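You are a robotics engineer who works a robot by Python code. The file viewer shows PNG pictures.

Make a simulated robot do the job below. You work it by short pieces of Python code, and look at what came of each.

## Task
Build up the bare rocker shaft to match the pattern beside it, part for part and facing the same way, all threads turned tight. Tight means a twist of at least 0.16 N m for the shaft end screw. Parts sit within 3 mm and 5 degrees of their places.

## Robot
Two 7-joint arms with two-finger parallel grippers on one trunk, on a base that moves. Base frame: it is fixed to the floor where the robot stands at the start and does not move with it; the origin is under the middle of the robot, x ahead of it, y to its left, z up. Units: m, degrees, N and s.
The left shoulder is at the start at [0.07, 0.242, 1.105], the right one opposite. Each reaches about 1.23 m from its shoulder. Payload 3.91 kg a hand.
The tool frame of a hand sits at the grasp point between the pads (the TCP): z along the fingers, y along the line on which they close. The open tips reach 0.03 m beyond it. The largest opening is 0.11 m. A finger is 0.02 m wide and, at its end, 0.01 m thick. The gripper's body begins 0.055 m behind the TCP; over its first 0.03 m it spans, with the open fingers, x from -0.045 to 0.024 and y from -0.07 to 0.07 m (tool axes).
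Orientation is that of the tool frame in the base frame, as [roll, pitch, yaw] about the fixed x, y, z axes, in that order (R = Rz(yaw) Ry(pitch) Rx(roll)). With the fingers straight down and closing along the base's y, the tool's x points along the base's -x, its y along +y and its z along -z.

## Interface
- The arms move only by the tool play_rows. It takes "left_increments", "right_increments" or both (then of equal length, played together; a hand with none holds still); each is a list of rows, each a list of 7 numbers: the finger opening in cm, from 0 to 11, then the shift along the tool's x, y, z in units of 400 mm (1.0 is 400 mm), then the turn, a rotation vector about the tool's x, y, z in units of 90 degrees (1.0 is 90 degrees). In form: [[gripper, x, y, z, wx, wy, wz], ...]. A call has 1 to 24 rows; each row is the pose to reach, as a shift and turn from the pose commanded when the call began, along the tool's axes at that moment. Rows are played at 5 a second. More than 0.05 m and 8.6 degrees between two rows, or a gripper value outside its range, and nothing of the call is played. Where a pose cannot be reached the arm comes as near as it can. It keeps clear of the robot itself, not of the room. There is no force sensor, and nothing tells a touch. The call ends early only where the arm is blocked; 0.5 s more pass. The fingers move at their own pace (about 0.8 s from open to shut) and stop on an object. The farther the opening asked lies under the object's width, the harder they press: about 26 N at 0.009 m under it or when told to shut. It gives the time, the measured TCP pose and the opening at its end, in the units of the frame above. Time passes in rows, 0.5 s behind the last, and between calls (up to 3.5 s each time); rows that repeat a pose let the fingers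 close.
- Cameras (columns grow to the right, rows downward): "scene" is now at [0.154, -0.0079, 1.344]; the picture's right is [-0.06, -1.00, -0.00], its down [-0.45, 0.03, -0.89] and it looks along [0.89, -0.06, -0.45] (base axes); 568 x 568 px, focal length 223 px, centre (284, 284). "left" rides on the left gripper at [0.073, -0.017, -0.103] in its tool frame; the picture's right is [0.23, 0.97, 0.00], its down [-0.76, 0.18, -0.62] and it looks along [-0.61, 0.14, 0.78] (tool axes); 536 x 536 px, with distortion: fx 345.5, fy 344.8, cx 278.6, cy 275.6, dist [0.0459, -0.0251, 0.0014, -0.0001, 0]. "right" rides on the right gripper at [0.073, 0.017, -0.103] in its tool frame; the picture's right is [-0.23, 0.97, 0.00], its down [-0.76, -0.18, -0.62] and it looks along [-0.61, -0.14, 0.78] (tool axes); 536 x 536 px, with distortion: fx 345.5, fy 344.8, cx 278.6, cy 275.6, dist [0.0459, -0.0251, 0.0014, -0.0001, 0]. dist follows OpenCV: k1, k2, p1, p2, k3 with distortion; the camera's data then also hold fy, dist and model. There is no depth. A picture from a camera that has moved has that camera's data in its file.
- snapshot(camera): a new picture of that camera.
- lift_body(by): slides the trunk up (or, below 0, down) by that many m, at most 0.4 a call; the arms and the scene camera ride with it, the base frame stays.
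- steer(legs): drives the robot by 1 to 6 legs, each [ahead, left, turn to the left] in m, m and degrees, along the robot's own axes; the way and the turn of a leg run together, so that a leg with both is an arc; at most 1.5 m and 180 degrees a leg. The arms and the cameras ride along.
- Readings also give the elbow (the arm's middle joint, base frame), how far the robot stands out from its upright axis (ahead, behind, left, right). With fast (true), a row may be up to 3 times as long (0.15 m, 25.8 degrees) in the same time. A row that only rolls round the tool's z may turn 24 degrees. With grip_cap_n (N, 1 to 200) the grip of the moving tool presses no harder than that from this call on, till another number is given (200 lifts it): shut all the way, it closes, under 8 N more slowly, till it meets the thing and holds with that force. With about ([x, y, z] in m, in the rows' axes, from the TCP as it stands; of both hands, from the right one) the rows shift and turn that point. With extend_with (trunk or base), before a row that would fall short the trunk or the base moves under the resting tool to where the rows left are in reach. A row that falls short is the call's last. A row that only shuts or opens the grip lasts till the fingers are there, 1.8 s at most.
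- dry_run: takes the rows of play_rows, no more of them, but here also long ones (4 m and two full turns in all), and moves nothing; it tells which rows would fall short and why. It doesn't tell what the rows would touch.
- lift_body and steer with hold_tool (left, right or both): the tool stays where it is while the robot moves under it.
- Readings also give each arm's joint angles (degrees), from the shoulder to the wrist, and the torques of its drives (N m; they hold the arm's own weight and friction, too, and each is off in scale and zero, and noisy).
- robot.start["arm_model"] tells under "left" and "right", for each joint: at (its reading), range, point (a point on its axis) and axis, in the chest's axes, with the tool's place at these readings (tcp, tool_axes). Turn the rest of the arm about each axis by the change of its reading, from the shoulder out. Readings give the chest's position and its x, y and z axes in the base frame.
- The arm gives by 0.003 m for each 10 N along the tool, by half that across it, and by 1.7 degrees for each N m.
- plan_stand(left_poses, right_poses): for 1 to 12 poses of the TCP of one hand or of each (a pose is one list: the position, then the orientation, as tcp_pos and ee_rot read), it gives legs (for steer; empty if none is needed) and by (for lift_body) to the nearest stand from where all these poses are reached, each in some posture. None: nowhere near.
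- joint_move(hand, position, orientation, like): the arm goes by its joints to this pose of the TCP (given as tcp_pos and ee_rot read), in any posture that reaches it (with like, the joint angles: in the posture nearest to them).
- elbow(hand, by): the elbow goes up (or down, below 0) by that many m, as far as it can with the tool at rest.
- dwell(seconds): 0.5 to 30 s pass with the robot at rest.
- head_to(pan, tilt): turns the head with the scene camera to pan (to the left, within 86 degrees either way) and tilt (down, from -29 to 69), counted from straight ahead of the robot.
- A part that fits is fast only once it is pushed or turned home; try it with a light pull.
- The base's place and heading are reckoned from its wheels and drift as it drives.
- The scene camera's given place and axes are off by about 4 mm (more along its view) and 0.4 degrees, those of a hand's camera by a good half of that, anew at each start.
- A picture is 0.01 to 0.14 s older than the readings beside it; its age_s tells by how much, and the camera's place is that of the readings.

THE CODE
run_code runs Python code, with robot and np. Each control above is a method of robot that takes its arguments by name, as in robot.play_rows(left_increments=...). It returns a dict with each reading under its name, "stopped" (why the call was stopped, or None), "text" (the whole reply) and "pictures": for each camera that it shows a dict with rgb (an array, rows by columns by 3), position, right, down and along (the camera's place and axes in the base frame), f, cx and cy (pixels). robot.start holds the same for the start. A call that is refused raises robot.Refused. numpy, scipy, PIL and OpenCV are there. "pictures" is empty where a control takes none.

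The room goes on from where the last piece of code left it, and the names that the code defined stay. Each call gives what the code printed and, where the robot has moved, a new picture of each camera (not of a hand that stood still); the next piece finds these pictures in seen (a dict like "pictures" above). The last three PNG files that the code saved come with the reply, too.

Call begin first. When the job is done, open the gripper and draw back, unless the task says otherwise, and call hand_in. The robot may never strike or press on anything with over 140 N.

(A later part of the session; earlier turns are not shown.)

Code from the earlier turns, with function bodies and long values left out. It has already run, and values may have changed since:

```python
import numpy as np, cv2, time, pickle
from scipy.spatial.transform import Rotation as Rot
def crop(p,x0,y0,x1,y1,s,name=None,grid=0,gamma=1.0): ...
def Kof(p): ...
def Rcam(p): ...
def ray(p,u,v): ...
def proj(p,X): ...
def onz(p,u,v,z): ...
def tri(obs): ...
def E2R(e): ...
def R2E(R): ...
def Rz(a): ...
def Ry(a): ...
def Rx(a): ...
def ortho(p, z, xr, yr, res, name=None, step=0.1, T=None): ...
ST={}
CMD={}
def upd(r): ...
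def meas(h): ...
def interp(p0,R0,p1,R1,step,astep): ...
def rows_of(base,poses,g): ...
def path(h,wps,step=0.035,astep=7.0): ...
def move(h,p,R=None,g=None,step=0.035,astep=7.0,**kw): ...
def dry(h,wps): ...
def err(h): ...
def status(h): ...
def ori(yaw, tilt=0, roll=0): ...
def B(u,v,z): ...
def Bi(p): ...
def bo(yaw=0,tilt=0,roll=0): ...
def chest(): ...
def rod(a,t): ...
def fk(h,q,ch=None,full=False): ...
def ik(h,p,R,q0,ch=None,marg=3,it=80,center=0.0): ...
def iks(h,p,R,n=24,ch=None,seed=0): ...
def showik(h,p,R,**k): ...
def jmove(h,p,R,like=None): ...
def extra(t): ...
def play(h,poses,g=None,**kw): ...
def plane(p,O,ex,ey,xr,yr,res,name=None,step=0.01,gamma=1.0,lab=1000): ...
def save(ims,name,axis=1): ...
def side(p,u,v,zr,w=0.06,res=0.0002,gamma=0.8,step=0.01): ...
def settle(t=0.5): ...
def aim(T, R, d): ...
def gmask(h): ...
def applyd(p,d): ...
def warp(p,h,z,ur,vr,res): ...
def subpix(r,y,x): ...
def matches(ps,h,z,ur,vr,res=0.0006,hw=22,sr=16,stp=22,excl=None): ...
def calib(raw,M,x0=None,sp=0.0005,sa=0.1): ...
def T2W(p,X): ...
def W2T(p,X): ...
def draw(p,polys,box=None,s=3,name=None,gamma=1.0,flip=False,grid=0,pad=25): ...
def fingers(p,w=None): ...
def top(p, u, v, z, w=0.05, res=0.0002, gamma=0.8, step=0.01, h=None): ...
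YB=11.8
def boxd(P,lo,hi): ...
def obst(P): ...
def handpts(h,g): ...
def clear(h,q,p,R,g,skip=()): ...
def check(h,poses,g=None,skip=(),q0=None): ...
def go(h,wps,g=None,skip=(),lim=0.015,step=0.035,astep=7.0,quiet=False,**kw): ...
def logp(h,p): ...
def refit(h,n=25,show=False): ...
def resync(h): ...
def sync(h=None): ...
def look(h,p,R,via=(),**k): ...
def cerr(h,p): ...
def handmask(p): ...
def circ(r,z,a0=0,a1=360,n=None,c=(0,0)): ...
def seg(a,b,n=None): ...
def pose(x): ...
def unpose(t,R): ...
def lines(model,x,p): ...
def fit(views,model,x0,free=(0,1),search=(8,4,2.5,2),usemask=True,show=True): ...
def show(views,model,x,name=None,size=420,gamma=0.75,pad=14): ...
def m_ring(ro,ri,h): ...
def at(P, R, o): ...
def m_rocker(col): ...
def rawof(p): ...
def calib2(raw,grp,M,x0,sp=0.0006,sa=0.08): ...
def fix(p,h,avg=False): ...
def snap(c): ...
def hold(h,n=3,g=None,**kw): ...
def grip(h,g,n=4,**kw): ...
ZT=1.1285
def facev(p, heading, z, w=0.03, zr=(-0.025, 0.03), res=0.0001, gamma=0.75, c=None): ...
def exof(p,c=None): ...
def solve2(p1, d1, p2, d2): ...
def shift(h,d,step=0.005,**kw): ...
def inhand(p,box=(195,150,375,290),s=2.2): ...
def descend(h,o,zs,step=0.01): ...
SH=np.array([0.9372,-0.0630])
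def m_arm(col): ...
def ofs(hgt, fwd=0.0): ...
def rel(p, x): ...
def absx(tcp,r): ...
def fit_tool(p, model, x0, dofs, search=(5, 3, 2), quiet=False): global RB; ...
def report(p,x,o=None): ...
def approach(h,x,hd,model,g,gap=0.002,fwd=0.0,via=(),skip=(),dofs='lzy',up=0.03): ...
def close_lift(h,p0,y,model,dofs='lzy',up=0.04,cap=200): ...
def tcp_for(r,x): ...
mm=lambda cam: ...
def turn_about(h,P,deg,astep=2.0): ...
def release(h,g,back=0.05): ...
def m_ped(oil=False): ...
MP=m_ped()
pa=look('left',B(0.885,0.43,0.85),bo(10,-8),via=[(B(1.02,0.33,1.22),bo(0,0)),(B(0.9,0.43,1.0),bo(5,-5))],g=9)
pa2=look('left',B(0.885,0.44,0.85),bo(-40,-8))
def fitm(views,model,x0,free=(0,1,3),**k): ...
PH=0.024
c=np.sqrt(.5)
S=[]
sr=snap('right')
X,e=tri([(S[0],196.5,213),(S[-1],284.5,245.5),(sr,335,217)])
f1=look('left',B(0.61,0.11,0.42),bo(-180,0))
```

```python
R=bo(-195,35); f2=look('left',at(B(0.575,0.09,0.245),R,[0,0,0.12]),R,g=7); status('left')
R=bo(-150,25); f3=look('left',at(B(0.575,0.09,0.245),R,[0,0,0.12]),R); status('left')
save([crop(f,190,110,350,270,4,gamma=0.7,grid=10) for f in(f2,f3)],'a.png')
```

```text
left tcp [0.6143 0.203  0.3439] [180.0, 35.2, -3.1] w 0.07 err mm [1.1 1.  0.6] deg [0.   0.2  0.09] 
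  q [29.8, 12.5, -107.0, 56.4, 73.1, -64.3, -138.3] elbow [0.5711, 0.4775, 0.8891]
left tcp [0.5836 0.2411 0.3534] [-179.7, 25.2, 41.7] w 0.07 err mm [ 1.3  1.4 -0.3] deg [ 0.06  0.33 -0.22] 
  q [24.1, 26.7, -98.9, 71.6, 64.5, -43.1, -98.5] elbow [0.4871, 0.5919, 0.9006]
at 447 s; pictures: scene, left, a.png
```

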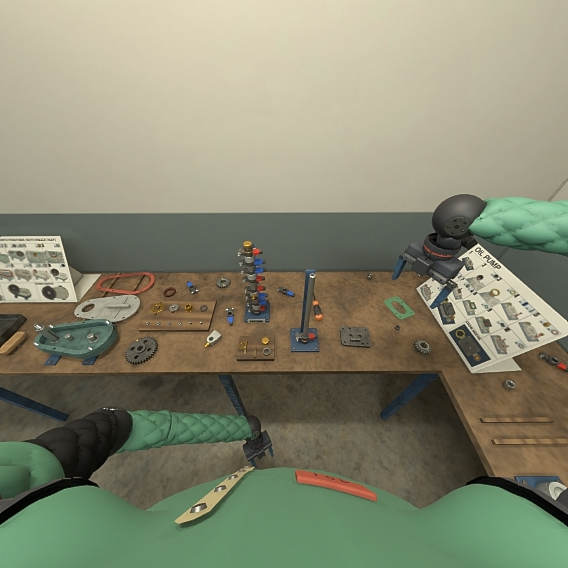

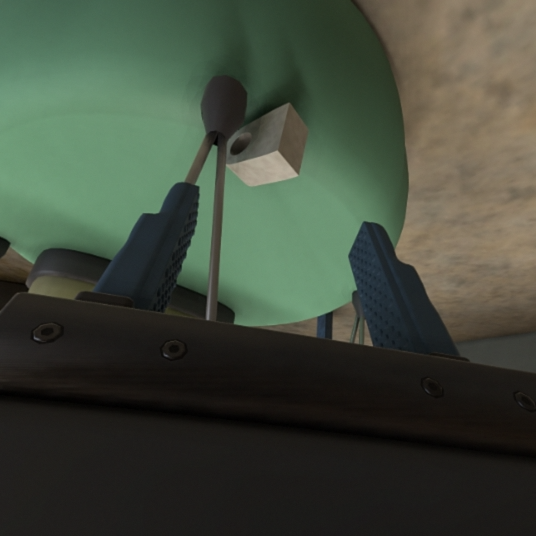

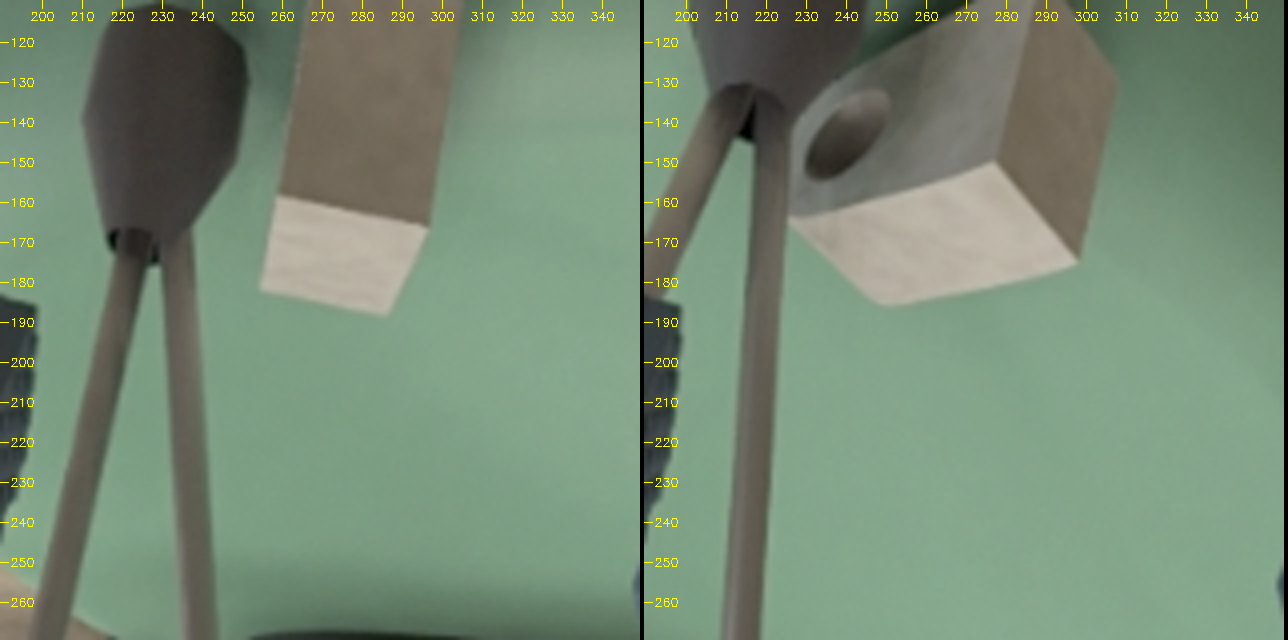

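```python
A,e=tri([(f1,287,169.5),(f2,258.8,158.3),(f3,277,149.7)]); print(Bi(A),e)
Bc,e=tri([(f1,312,181.5),(f2,296.5,166),(f3,298,175)]); print(Bi(Bc),e)
C,e=tri([(f1,288,147.5),(f3,289.5,102)]); print('bottom',Bi(C),e)
D,e=tri([(f1,261,208),(f2,254.5,182),(f3,225,163.5)]); print('round top',Bi(D),e)
H,e=tri([(f1,268,192),(f3,240,143)]); print('hole',Bi(H),e)
K,e=tri([(f1,248,170),(f2,231,137),(f3,224,103)]); print('anchor',Bi(K),e)
K2,e=tri([(f1,246,187),(f2,226,170),(f3,216,137)]); print('anchor top',Bi(K2),e)
n=Bi(Bc-A); print(np.linalg.norm(n),n/np.linalg.norm(n)); hd=np.degrees(np.arctan2(n[1],n[0]))-90; print('heading',hd)
R=bo(hd,35); ey=R[:,1]; fw=Rz(YB+hd)[:,0]
G=(A+Bc)/2+fw*0.014+[0,0,-0.016]
print('anchor rel: lat',(K-G)@ey,'fwd',(K-G)@fw,'z',(K-G)[2])
print(dry('left',[(at(G,R,[0,0,0.08]),R),(at(G,R,[0,0,0.018]),R)]))
```

```text
[0.5866 0.1003 0.2581] [0.0004, 0.0004, 0.0005]
[0.5815 0.0781 0.2581] [0.0005, 0.0006, 0.0003]
bottom [0.5908 0.0992 0.2192] [0.0, 0.0]
round top [0.5445 0.111  0.2481] [0.0012, 0.0012, 0.0003]
hole [0.5544 0.1083 0.2344] [0.0001, 0.0001]
anchor [0.5651 0.1285 0.2262] [0.0013, 0.002, 0.0012]
anchor top [0.5616 0.1277 0.2512] [0.0007, 0.001, 0.0004]
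0.02275059464703728 [-0.2208 -0.9753  0.0015]
heading -192.75659139612895
anchor rel: lat -0.03414539656116405 fwd 0.01312727360895256 z -0.015886798417922343
every row is in reach
at 447 s; pictures: scene
```

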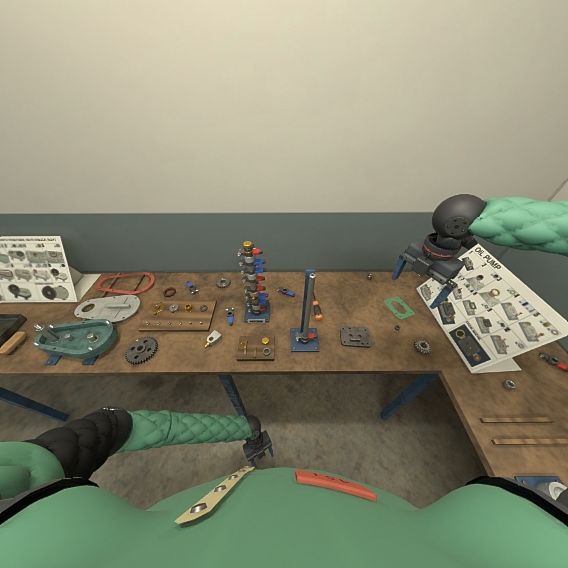

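```python
G=(A+Bc)/2+fw*0.009+[0,0,-0.0125]
go('left',[(at(G,R,[0,0,0.09]),R)],g=3.3)
f4=look('left',at(G,R,[0,0,0.05]),R,step=0.01); print(cerr('left',f4))
draw(f4,[np.array([A,Bc]),np.array([A,C]),np.array([A,D])],(190,110,370,290),5,'a.png',gamma=0.7,grid=10)
print(W2T(f4,A),W2T(f4,Bc))
```

```text
(array([-0.4, -0.5, -1.3]), array([-0.09,  0.04, -0.02]))
[-0.0003 -0.0121  0.0333] [-0.0002  0.0107  0.0333]
at 451 s; pictures: scene, left, a.png
```

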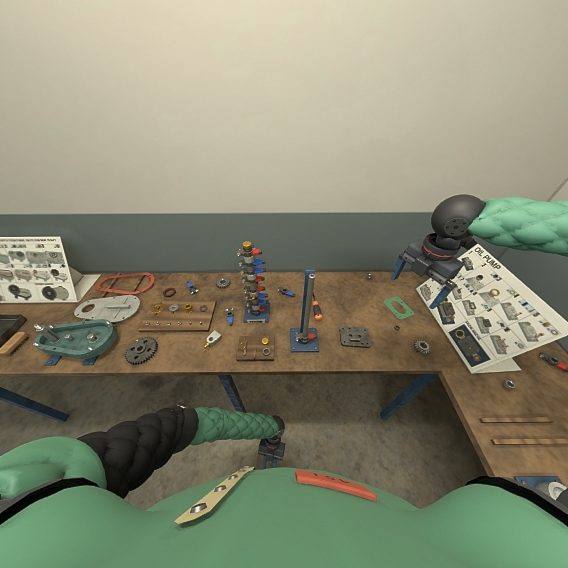

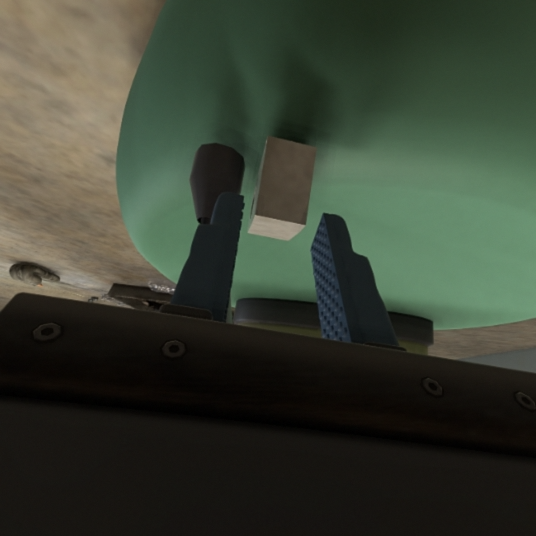

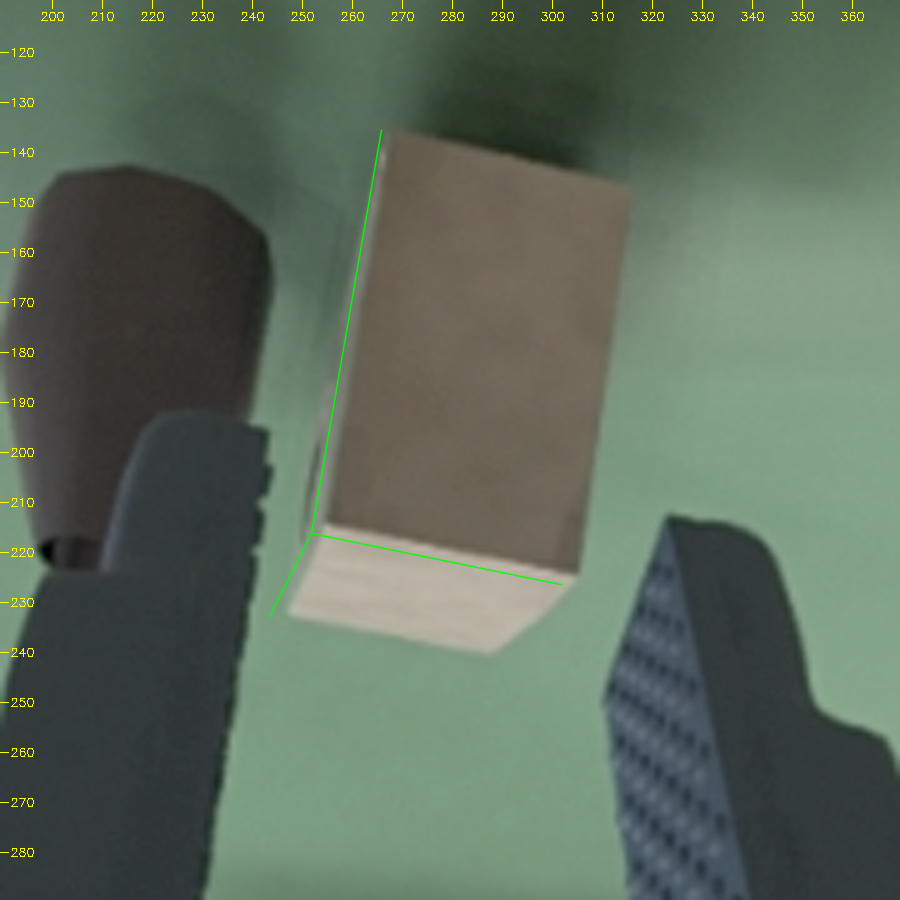

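```python
shift('left',R@[0,0.0012,0.028],step=0.004); settle(); f5=snap('left'); print(cerr('left',f5))
print(grip('left',0,5,grip_cap_n=200)); 
shift('left',-0.02*R[:,2]+[0,0,0.01],step=0.005); shift('left',-0.06*R[:,2],step=0.015); settle(); f6=snap('left'); print(ST['left_grip_width'])
save([inhand(f,(190,130,370,310),3) for f in(f5,f6)],'a.png')
```

```text
(array([-1.4,  0.5,  0.6]), array([-0.13, -0.01, -0.  ]))
0.0237
0.0237
at 458 s; pictures: scene, left, a.png
```

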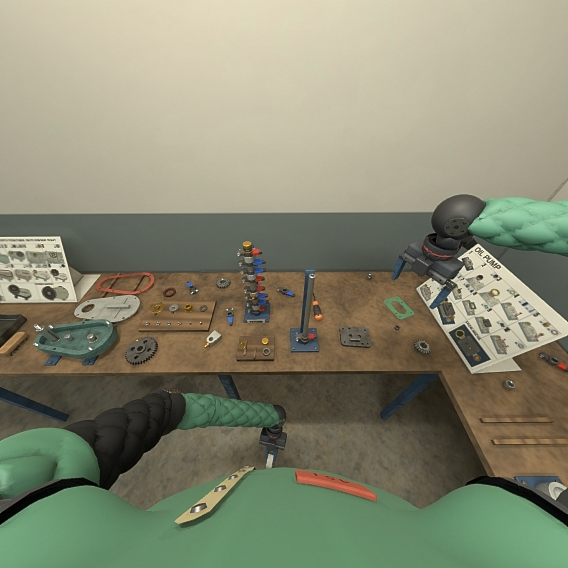

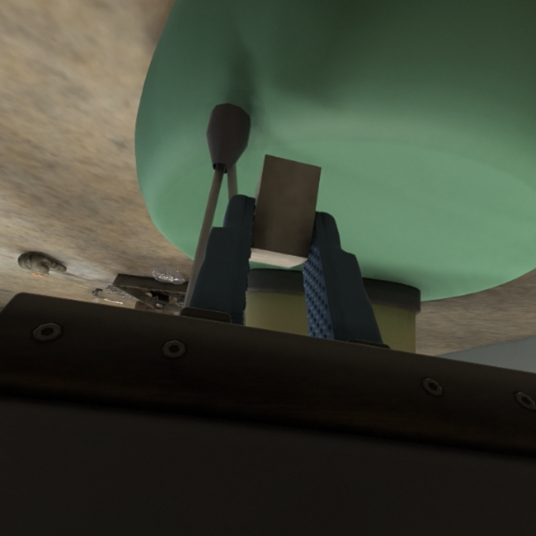

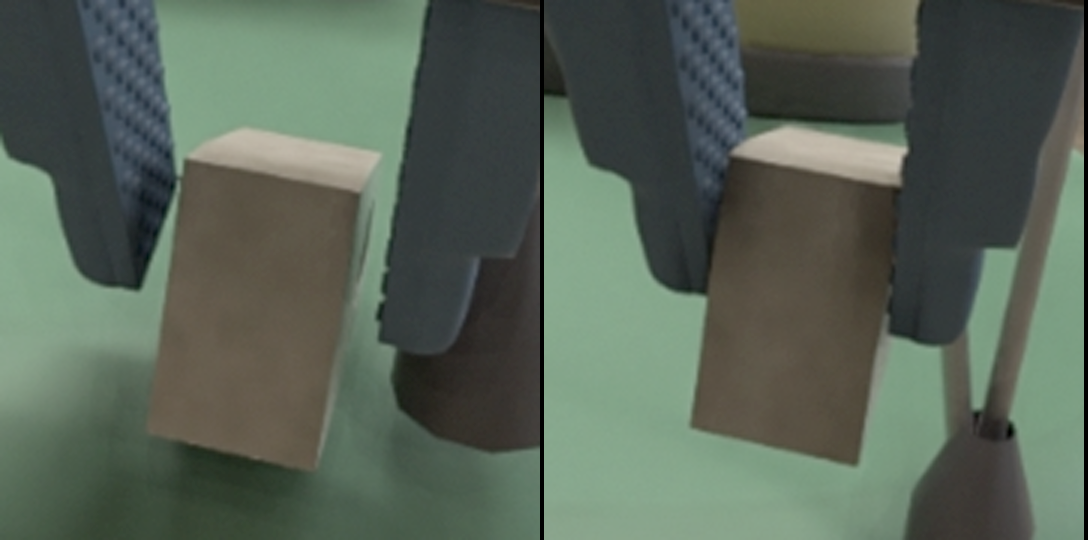

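```python
go('left',[(B(0.65,0.15,0.40),bo(-185,10)),(B(0.65,0.35,0.60),bo(-180,0)),(B(0.66,0.46,0.80),bo(-175,0)),(B(0.72,0.47,0.93),bo(-170,0))])
print(ST['left_grip_width'])
R=bo(-172,35); oc=np.array([0.025,0,0.0341])
go('left',[(B(0.86,0.43,0.90),bo(-172,10)),(at(B(0.915,0.415,0.79),R,oc),R)]); settle(); f7=snap('left'); logp('left',f7); status('left'); print(cerr('left',f7))
save([inhand(f,(190,130,370,310),3) for f in(f6,f7)],'a.png')
```

```text
0.0237
left tcp [0.8103 0.5936 0.833 ] [179.9, 34.8, 19.7] w 0.0237 err mm [0.4 0.6 0.7] deg [-0.01 -0.22 -0.04] 
  q [63.5, 59.7, -95.8, 98.8, 97.7, -87.1, -134.6] elbow [0.5089, 0.8387, 1.2228]
(array([0.2, 0.9, 0.8]), array([-0.17, -0.16,  0.06]))
at 468 s; pictures: scene, left, a.png
```

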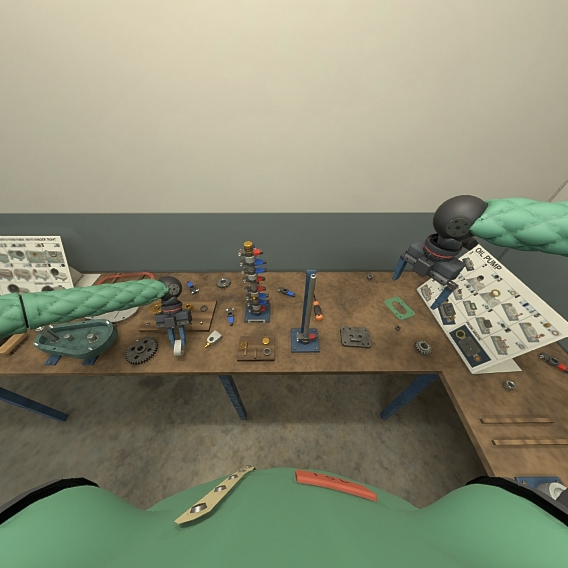

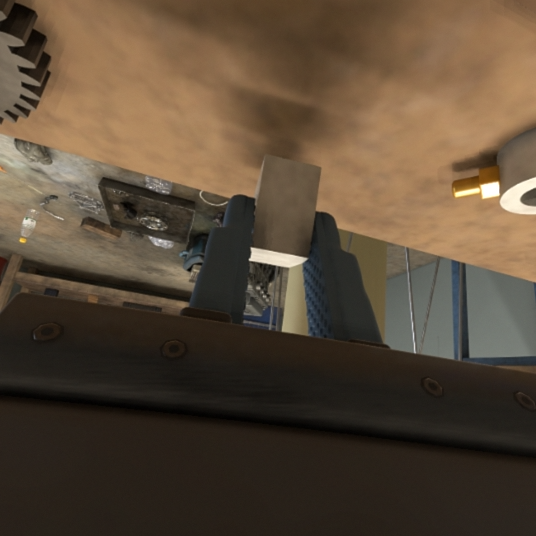

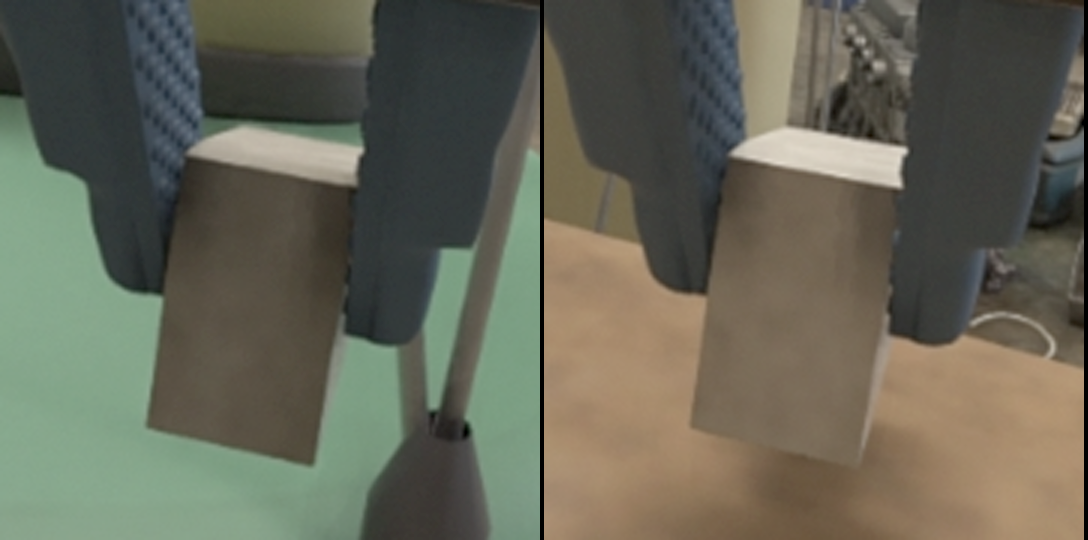

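```python
shift('left',[0,0,-0.0295],step=0.004); hold('left',1); grip('left',6.0,3); a=snap('left')
shift('left',[0,0,0.015],step=0.005)
shift('left',R[:,1]*0.016,step=0.008); shift('left',R[:,1]*0.02,step=0.003); settle(); b=snap('left'); print(Bi(R[:,1]))
shift('left',[0,0,0.05],step=0.01)
save([inhand(f,(150,100,420,310),2.2) for f in(a,b)],'a.png')
```

```text
[ 0.1392 -0.9903  0.    ]
at 478 s; pictures: scene, left, a.png
```

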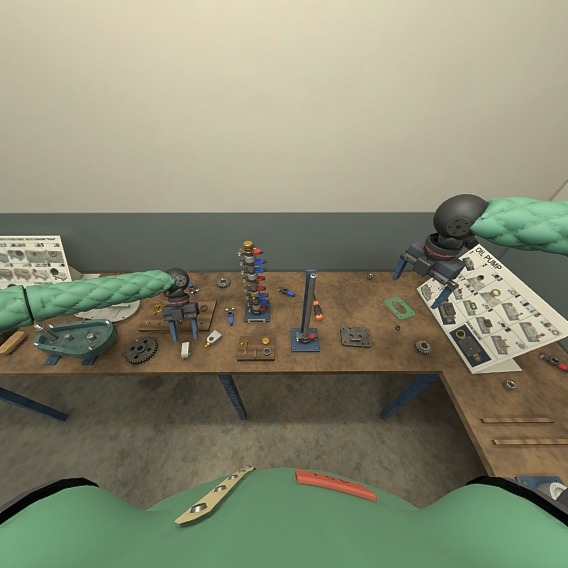

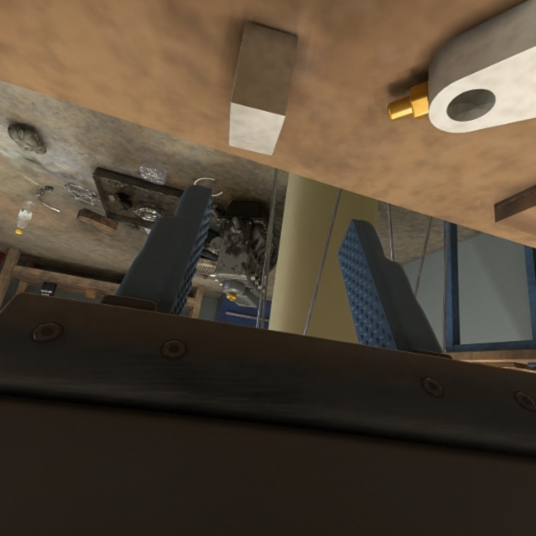

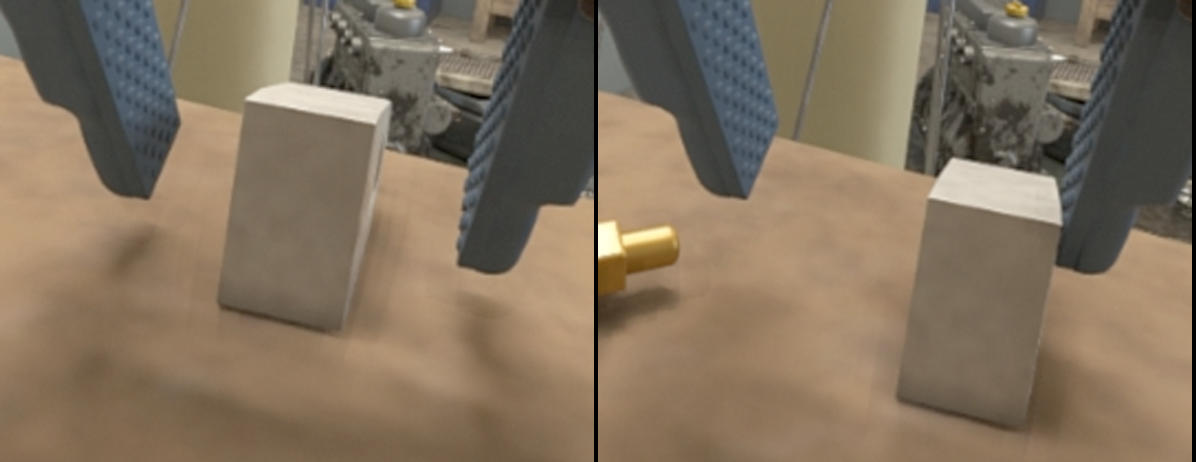

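```python
h1=look('left',B(0.895,0.40,0.845),bo(-172,0),g=6)
save([top(h1,0.895,0.40,0.7965,0.04,0.00012)],'a.png')
```

```text
at 480 s; pictures: scene, left, a.png
```

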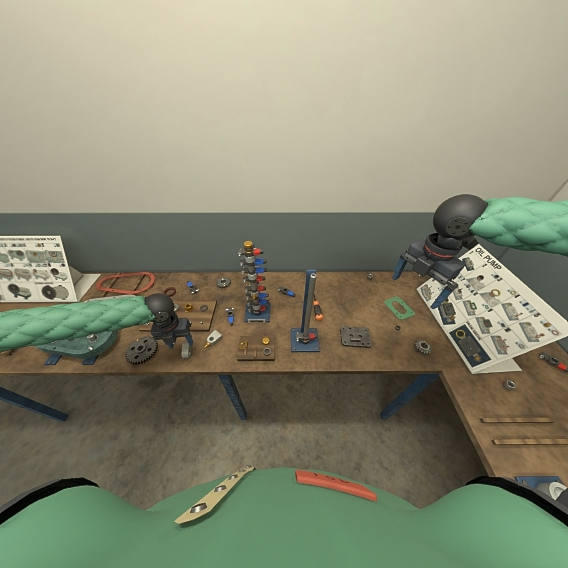

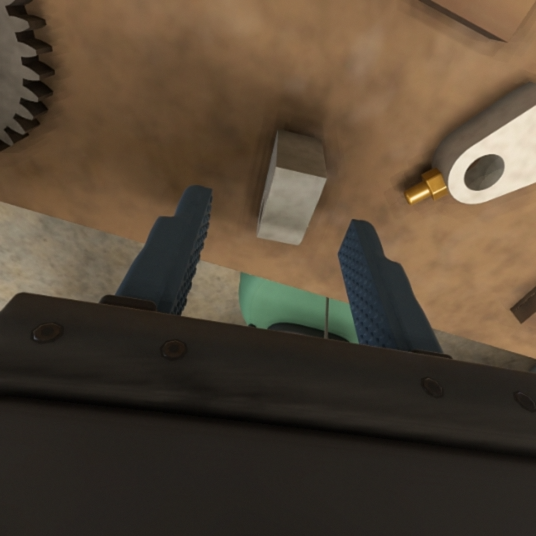

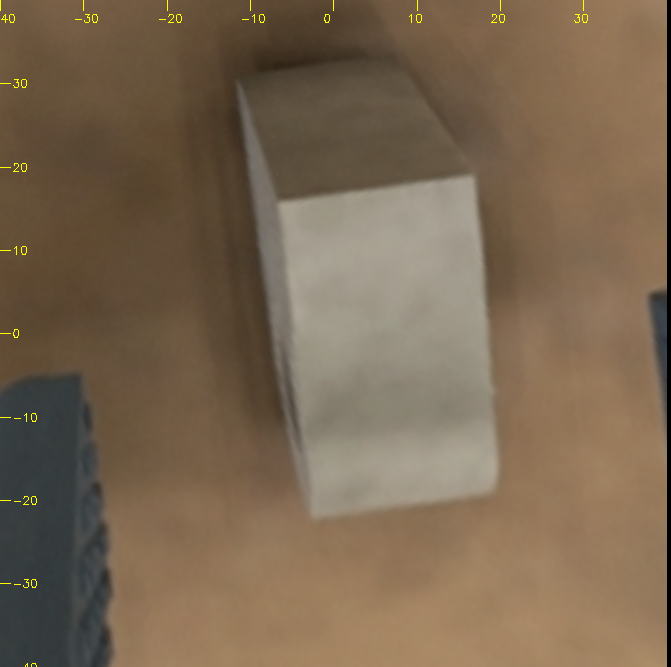

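```python
R=bo(-172.7,0); C0=B(0.8927,0.3923,0.76); ax=Rz(YB+7.3)[:,0]; lf=Rz(YB+7.3)[:,1]
move('left',C0+[0,0,0.085],R,g=3.6,step=0.01); move('left',C0+[0,0,0.0545],R,step=0.006); hold('left',1)
print(grip('left',0,6,grip_cap_n=12))
piv=C0+lf*0.012; p_,R_=CMD['left']; ps=[]
for a in np.linspace(0,47,13)[1:]:
    Q=Rot.from_rotvec(-ax*np.radians(a)).as_matrix(); ps.append((piv+Q@(p_-piv)+[0,0,0.0008],Q@R_))
print(Bi(ps[-1][0]),check('left',ps)[:2])
play('left',ps); hold('left',1); a=snap('left')
grip('left',3.6,3,grip_cap_n=200); b=snap('left')
shift('left',-0.02*CMD['left'][1][:,2],step=0.003); shift('left',-0.03*CMD['left'][1][:,2]+[0,0,0.02],step=0.01); settle(); c_=snap('left')
save([inhand(f,(170,100,400,310),1.8) for f in(a,b,c_)],'a.png')
```

```text
0.0237
[0.8872 0.4356 0.8067] ({'pattern': (0.195, 'hand', 0), 'shaft': (0.38, 'hand', 0), 'wall': (0.372, 'hand', 0), 'bench': (0.015, 'hand', 11), 'card2': (0.366, 'hand', 11), 'card': (0.962, 'hand', 0), 'other': (0.648, 'hand', 0)}, 6.517845098261195e-05)
at 495 s; pictures: scene, left, a.png
```

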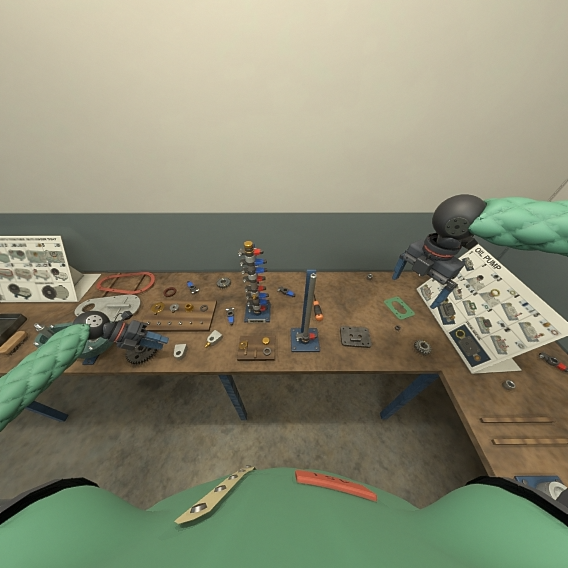

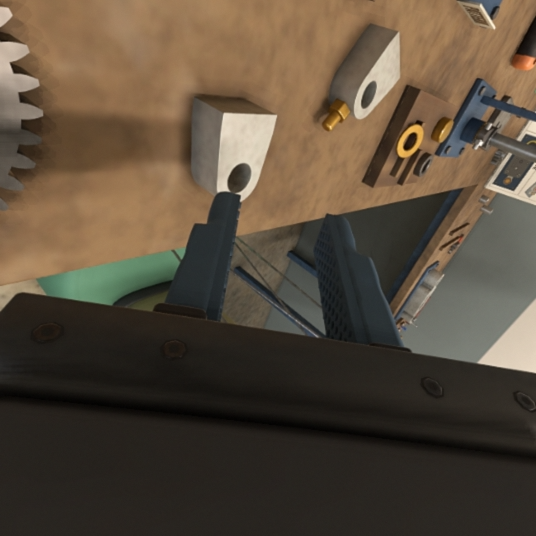

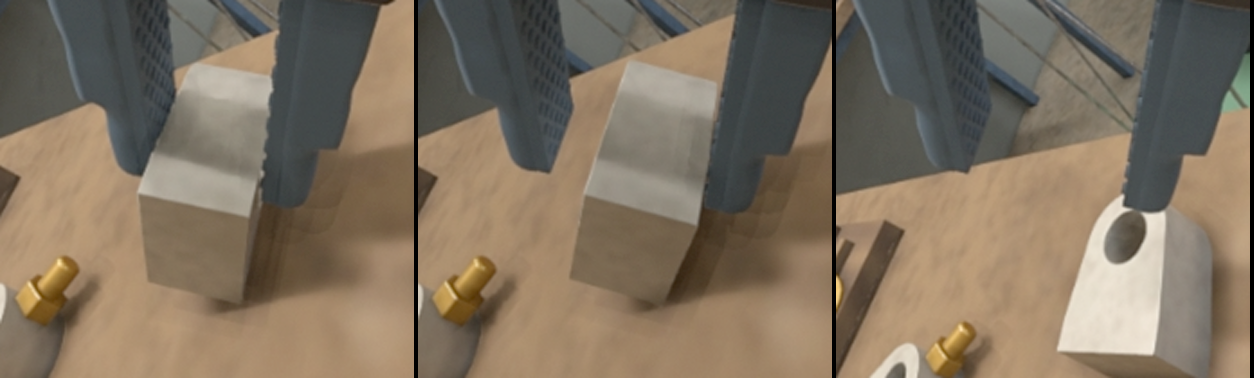

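```python
go('left',[(B(0.89,0.45,0.90),bo(-150,0)),(B(0.89,0.42,0.88),bo(-60,0))],g=9)
pb=look('left',B(0.885,0.425,0.85),bo(10,-8))
save([top(pb,0.89,0.42,0.784,0.05,0.0002)],'b.png')
```

```text
at 503 s; pictures: scene, left, b.png
```

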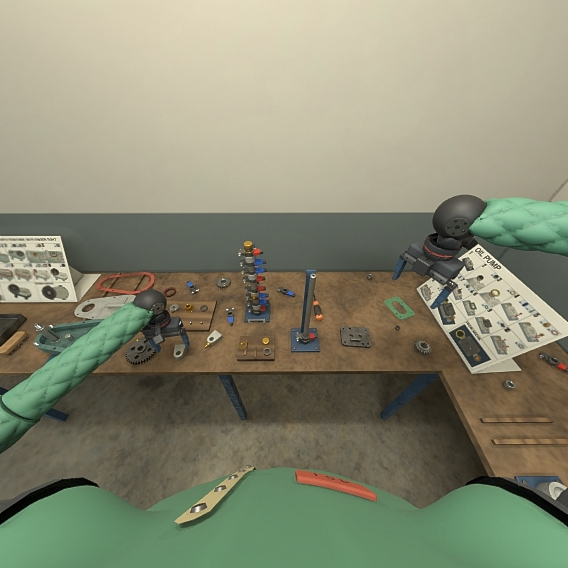

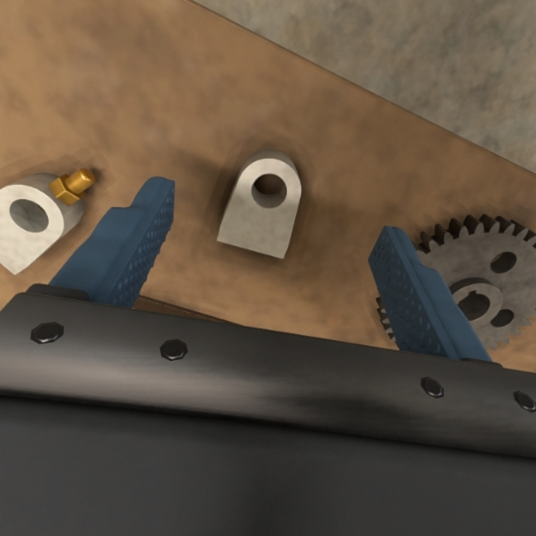

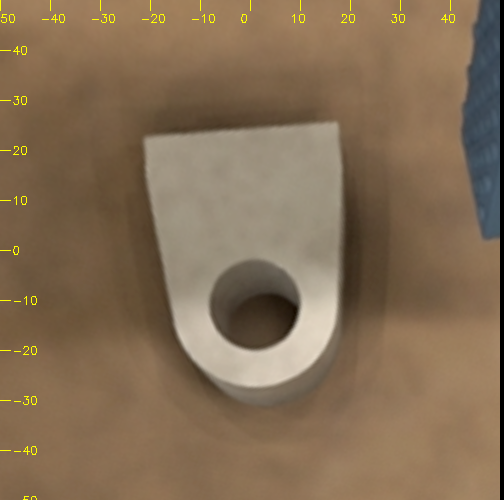

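```python
xb=fit([pb],MP,[0.879,0.419,0.76,4.5,0,0],free=(0,1,3))
xa=fit([pa],MP,[0.878,0.4314,0.76,11.8,0,0],free=(0,1,3))
def face(p,x):
    t,R=pose(x); im=plane(p,t+[0,0,PH],-R[:,1],R[:,0],(-0.016,0.016),(0.011,0.033),0.0001,step=0).astype(np.float32).mean(2)
    d=cv2.GaussianBlur(im,(0,0),4)-cv2.GaussianBlur(im,(0,0),25); return d[15:-15,15:-15]
fa,fb=face(pa,xa),face(pb,xb)
for nm,f in(('same',fb),('mirror',fb[:,::-1])): print(nm,np.corrcoef(fa.ravel(),f.ravel())[0,1])
save([np.repeat(np.clip(128+f*25,0,255).astype(np.uint8)[...,None],3,2) for f in(fa,fb)],'a.png')
```

```text
fit [879.2 419.1 760.    4.1   0.    0. ] res px 0.25 n 141
fit [878.2 431.6 760.   12.    0.    0. ] res px 0.25 n 141
same -0.007967531322701034
mirror -0.011522954827777024
at 503 s; pictures: a.png
```

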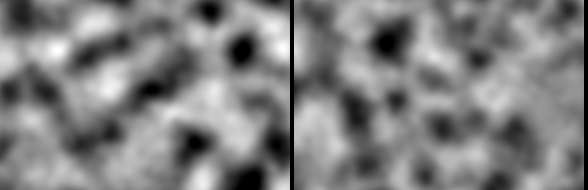

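```python
xa2=fit([pa2],MP,[0.878,0.4334,0.76,11.8,0,0],free=(0,1,3))
f2_=face(pa2,xa2); print('pa vs pa2',np.corrcoef(fa.ravel(),f2_.ravel())[0,1],'pa2 vs now',np.corrcoef(fb.ravel(),f2_.ravel())[0,1])
```

```text
fit [878.1 433.1 760.   11.8   0.    0. ] res px 0.25 n 141
pa vs pa2 0.8930306493666286 pa2 vs now -0.056242812168088886
at 503 s; pictures: none, as the robot has not moved
```

```python
p0,y=approach('left',xb,xb[3],MP,5.2,via=[(B(0.875,0.42,0.87),bo(0,15))],dofs='lz',up=0.035,gap=0.001)
p,y2,ims=close_lift('left',p0,y,MP,dofs='lz',up=0.045)
t,Rp=pose(xb); com=t+Rp@[0.0137,0,0.012]+[0,0,0.045]; oc=CMD['left'][1].T@(com-CMD['left'][0]); print(oc)
wps=[(at(com,bo(xb[3],tl),oc),bo(xb[3],tl)) for tl in(22,0,-22,-45)]
go('left',wps); settle(); a=snap('left'); status('left')
save([inhand(p),inhand(a)],'a.png')
```

```text
in hand: fwd 0.9 left 0.3 base above corner -10.5 | yaw 0.0 pitch -0.1 roll 0.1
err (array([-0.4, -0.6, -0.3]), array([-0.08,  0.06, -0.09]))
in hand: fwd 0.5 left 0.2 base above corner -2.7 | yaw 0.1 pitch -0.1 roll 0.1
in hand: fwd 0.5 left -0.2 base above corner -2.7 | yaw 0.1 pitch -0.1 roll 0.1
width 0.0357 0.0357
[-0.007  -0.0003  0.0319]
left tcp [0.8057 0.5988 0.8443] [179.9, -45.1, -164.3] w 0.0357 err mm [ 0.8 -0.2 -0.2] deg [ 0.04  0.12 -0.28] 
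  q [34.7, 53.0, -54.7, 94.8, 87.7, -115.3, 42.6] elbow [0.4638, 0.7913, 1.0858]
at 518 s; pictures: scene, left, a.png
```

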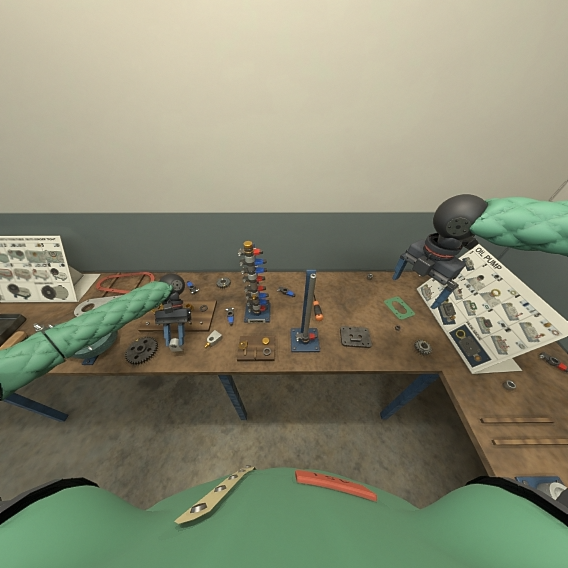

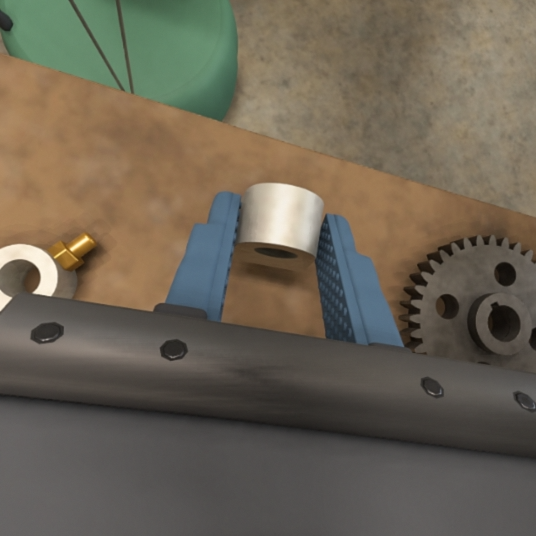

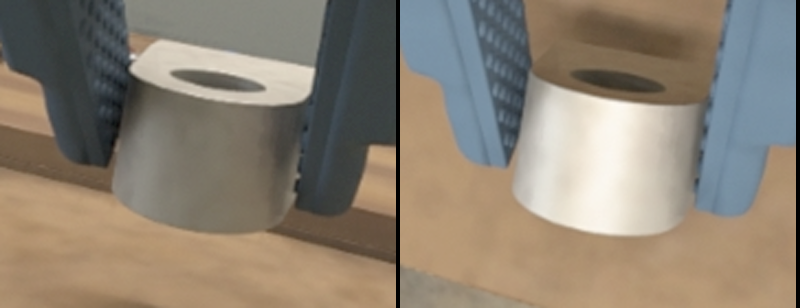

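```python
shift('left',[0,0,-0.035],step=0.005); hold('left',1); grip('left',5.4,3)
shift('left',[0,0,0.035],step=0.01)
comS=com-[0,0,0.045]; comS[2]=0.76+0.0215; fwv=Rz(YB+xb[3])[:,0]
R=bo(xb[3],45); lowc=np.array([0.0105,0,0.030])
go('left',[(at(comS+[0,0,0.04],bo(xb[3],0),[0,0,0.03]),bo(xb[3],0)),(at(comS-0.005*fwv+[0,0,0.04],R,lowc),R)])
move('left',at(comS-0.005*fwv,R,lowc),R,step=0.008); settle(); a=snap('left')
print(grip('left',0,5)); oc=R.T@(comS-CMD['left'][0]); print(oc)
shift('left',[0,0,0.05],step=0.01); settle(); b=snap('left'); status('left')
save([inhand(f,(180,130,390,330),2) for f in(a,b)],'a.png')
```

```text
0.0361
[0.007  0.     0.0335]
left tcp [0.7701 0.5893 0.8595] [-179.6, 44.9, -163.8] w 0.0361 err mm [ 0.1  0.6 -0.6] deg [-0.3   0.02  0.01] 
  q [25.6, 75.8, -71.2, 129.2, -1.7, -55.5, 89.7] elbow [0.3132, 0.8656, 1.2177]
at 531 s; pictures: scene, left, a.png
```

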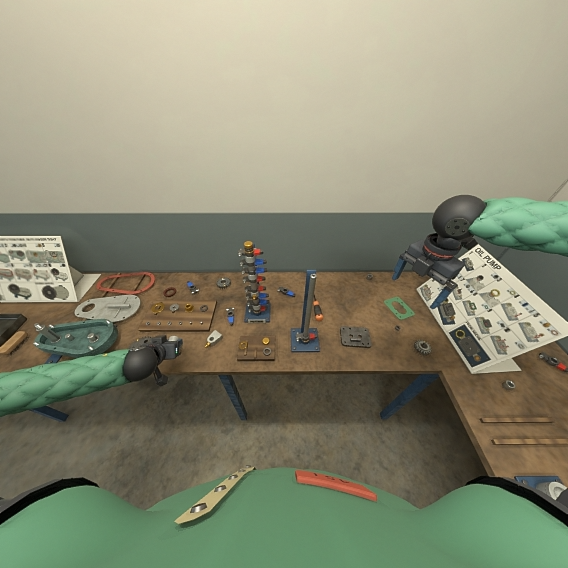

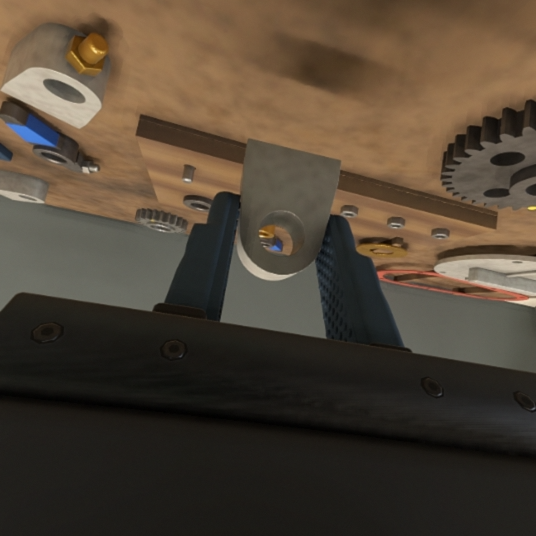

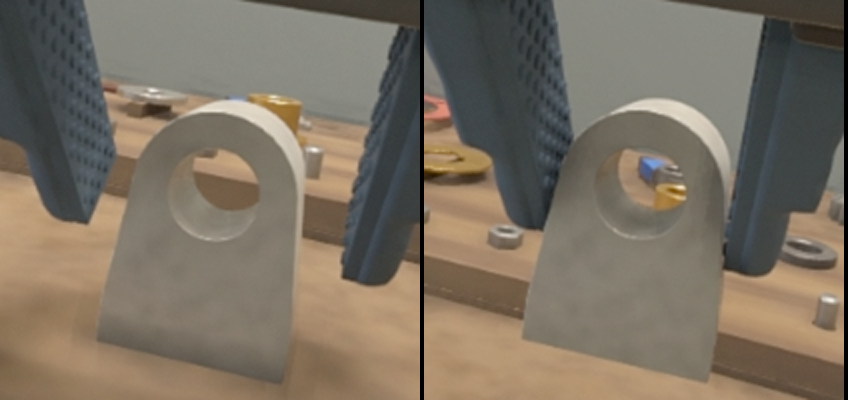

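```python
cm=comS+[0,0,0.06]
go('left',[(at(cm,R@Rz(a),oc),R@Rz(a)) for a in(0,45,90,135,180)],astep=8); R2=R@Rz(180); settle(); a=snap('left'); status('left')
cm=comS.copy(); cm[2]=0.76+0.012+0.0008
move('left',at(cm+[0,0,0.01],R2,oc),R2,step=0.01); move('left',at(cm,R2,oc),R2,step=0.003); hold('left',1); grip('left',5.4,3)
shift('left',[0,0,0.06],step=0.015)
go('left',[(B(0.86,0.42,0.88),R@Rz(90)),(B(0.87,0.42,0.88),bo(4,20))],g=9,astep=8)
pb=look('left',B(0.885,0.42,0.85),bo(10,-8))
xb=fit([pb],MP,[0.879,0.419,0.76,4.5,0,0],free=(0,1,3)); fb=face(pb,xb); print(np.corrcoef(fa.ravel(),fb.ravel())[0,1])
save([inhand(a,(180,130,390,330),2)]+show([pb],MP,xb),'a.png')
```

```text
left tcp [0.7611 0.5863 0.8611] [179.6, -45.0, 16.3] w 0.0361 err mm [0.6 0.3 0.8] deg [-0.27 -0.08  0.11] 
  q [49.2, 76.9, -98.2, 130.2, -4.7, -56.3, -82.1] elbow [0.3467, 0.8769, 1.254]
fit [876.8 419.  760.    4.1   0.    0. ] res px 0.25 n 141
0.9519273511810734
at 551 s; pictures: scene, left, a.png
```

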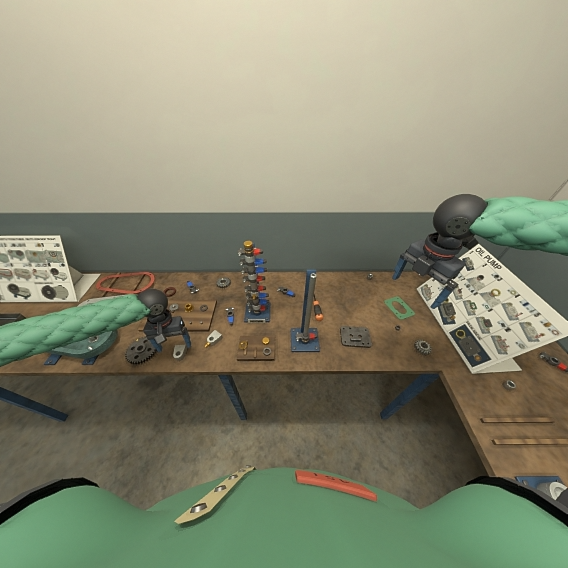

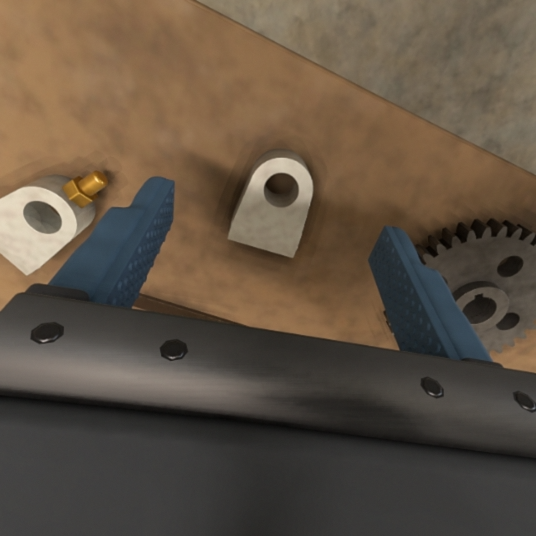

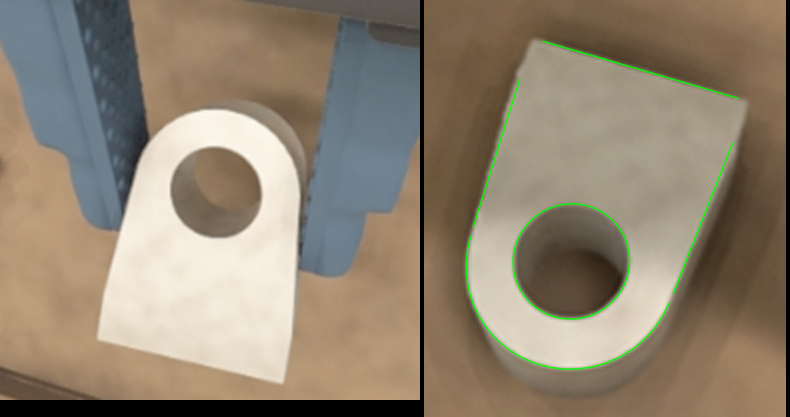

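```python
p0,y=approach('left',xb,xb[3],MP,5.0,via=[(B(0.865,0.42,0.87),bo(0,15))],dofs='lz',up=0.035,gap=0.0005,fwd=0.011)
y=fit_tool(p0,MP,y,'flzp'); report(p0,y)
p,y2,ims=close_lift('left',p0,y,MP,dofs='lzp',up=0.02)
settle(2.0); p=snap('left'); y2=fit_tool(p,MP,y2,'lzp'); report(p,y2)
save(ims+[inhand(p)],'a.png')
```

```text
in hand: fwd 11.6 left -0.4 base above corner -9.3 | yaw -0.1 pitch -0.1 roll -0.1
err (array([-0.4, -1. , -0.9]), array([0.14, 0.06, 0.02]))
in hand: fwd 11.5 left 0.2 base above corner -1.3 | yaw -0.0 pitch -0.0 roll -0.1
in hand: fwd 11.4 left 0.2 base above corner -1.3 | yaw -0.0 pitch -0.3 roll -0.1
in hand: fwd 11.4 left -0.0 base above corner -1.2 | yaw -0.0 pitch -0.3 roll -0.1
width 0.0332 0.0332
in hand: fwd 11.4 left -0.0 base above corner -1.2 | yaw -0.0 pitch -0.3 roll -0.1
at 562 s; pictures: scene, left, a.png
```

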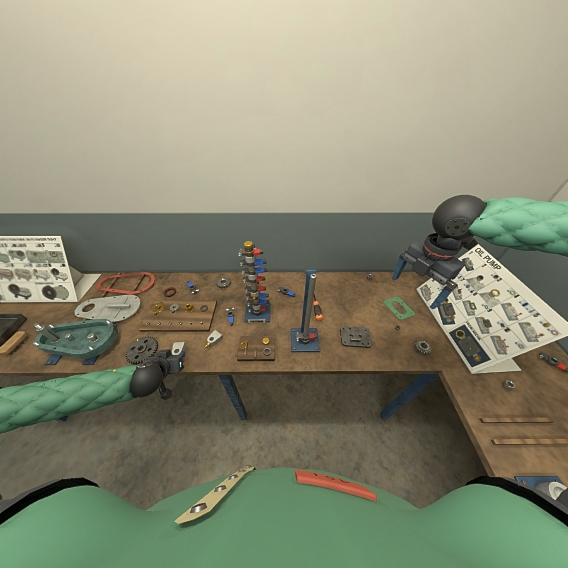

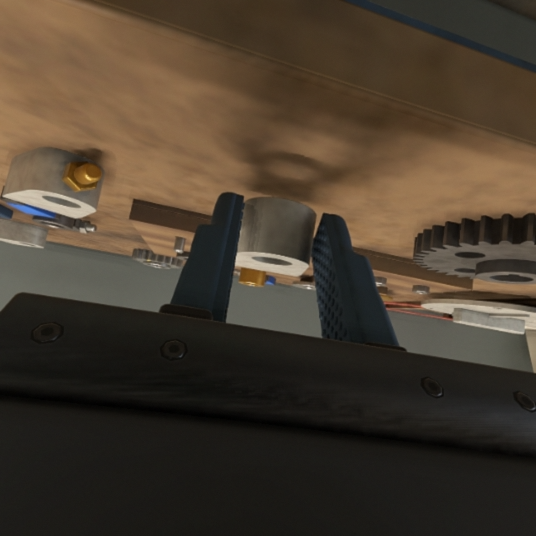

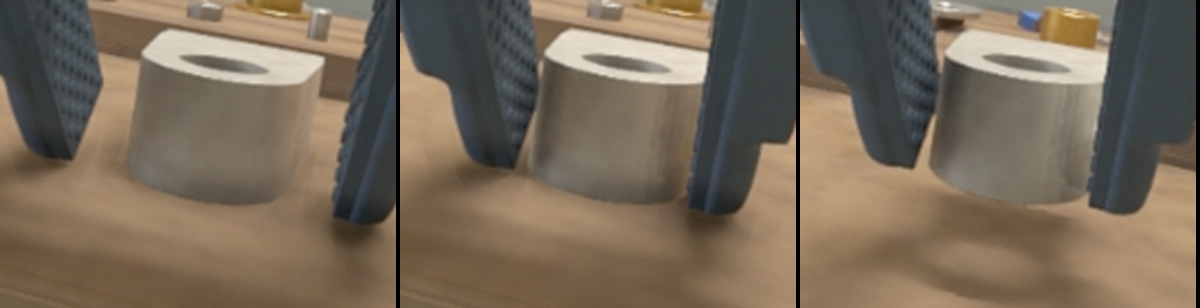

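```python
MT=np.array([[-c,0,c],[0,1,0],[-c,0,-c]]).T
HP=(rel(p,y2)[0],MT)
P_,R_=tcp_for(HP,[SH[0],SH[1],ZT+0.03,0,0,0])
go('right',[(B(0.93,-0.26,1.17),bo(90,30))],g=11)
go('left',[(B(0.85,0.40,0.89),bo(4,45)),(B(0.84,-0.05,0.93),bo(0,45)),(B(0.84,-0.06,1.19),bo(0,45)),(P_,R_)],step=0.025)
move('left',*tcp_for(HP,[SH[0],SH[1],ZT+0.008,0,0,0]),step=0.01)
oh=look('right',B(0.985,-0.175,1.22),bo(100,15)); own=snap('left'); logp('left',own)
yo=fit([oh],MP,absx(own['tcp'],HP),free=(0,1,3)); show([oh],MP,yo,'b.png',size=500,pad=25)
ob=look('right',B(0.94,-0.185,1.165),bo(90,55)); own=snap('left'); print(cerr('left',own)); report(own,fit_tool(own,MP,absx(own['tcp'],HP),'lzp'))
save([facev(own,0,ZT,w=0.03,zr=(-0.03,0.04)),facev(ob,0,ZT,w=0.048,zr=(-0.03,0.04))],'a.png')
```

```text
near left {'shaft': (0.03, 'hand', 36)}
fit [ 937.4  -61.5 1136.9   -1.1    0.     0.1] res px 0.34 n 141
(array([-1.4, -0.3, -0. ]), array([ 0.1 ,  0.12, -0.11]))
in hand: fwd 11.4 left -0.1 base above corner -1.2 | yaw -0.0 pitch 0.2 roll 0.0
at 582 s; pictures: scene, right, left, b.png, a.png
```

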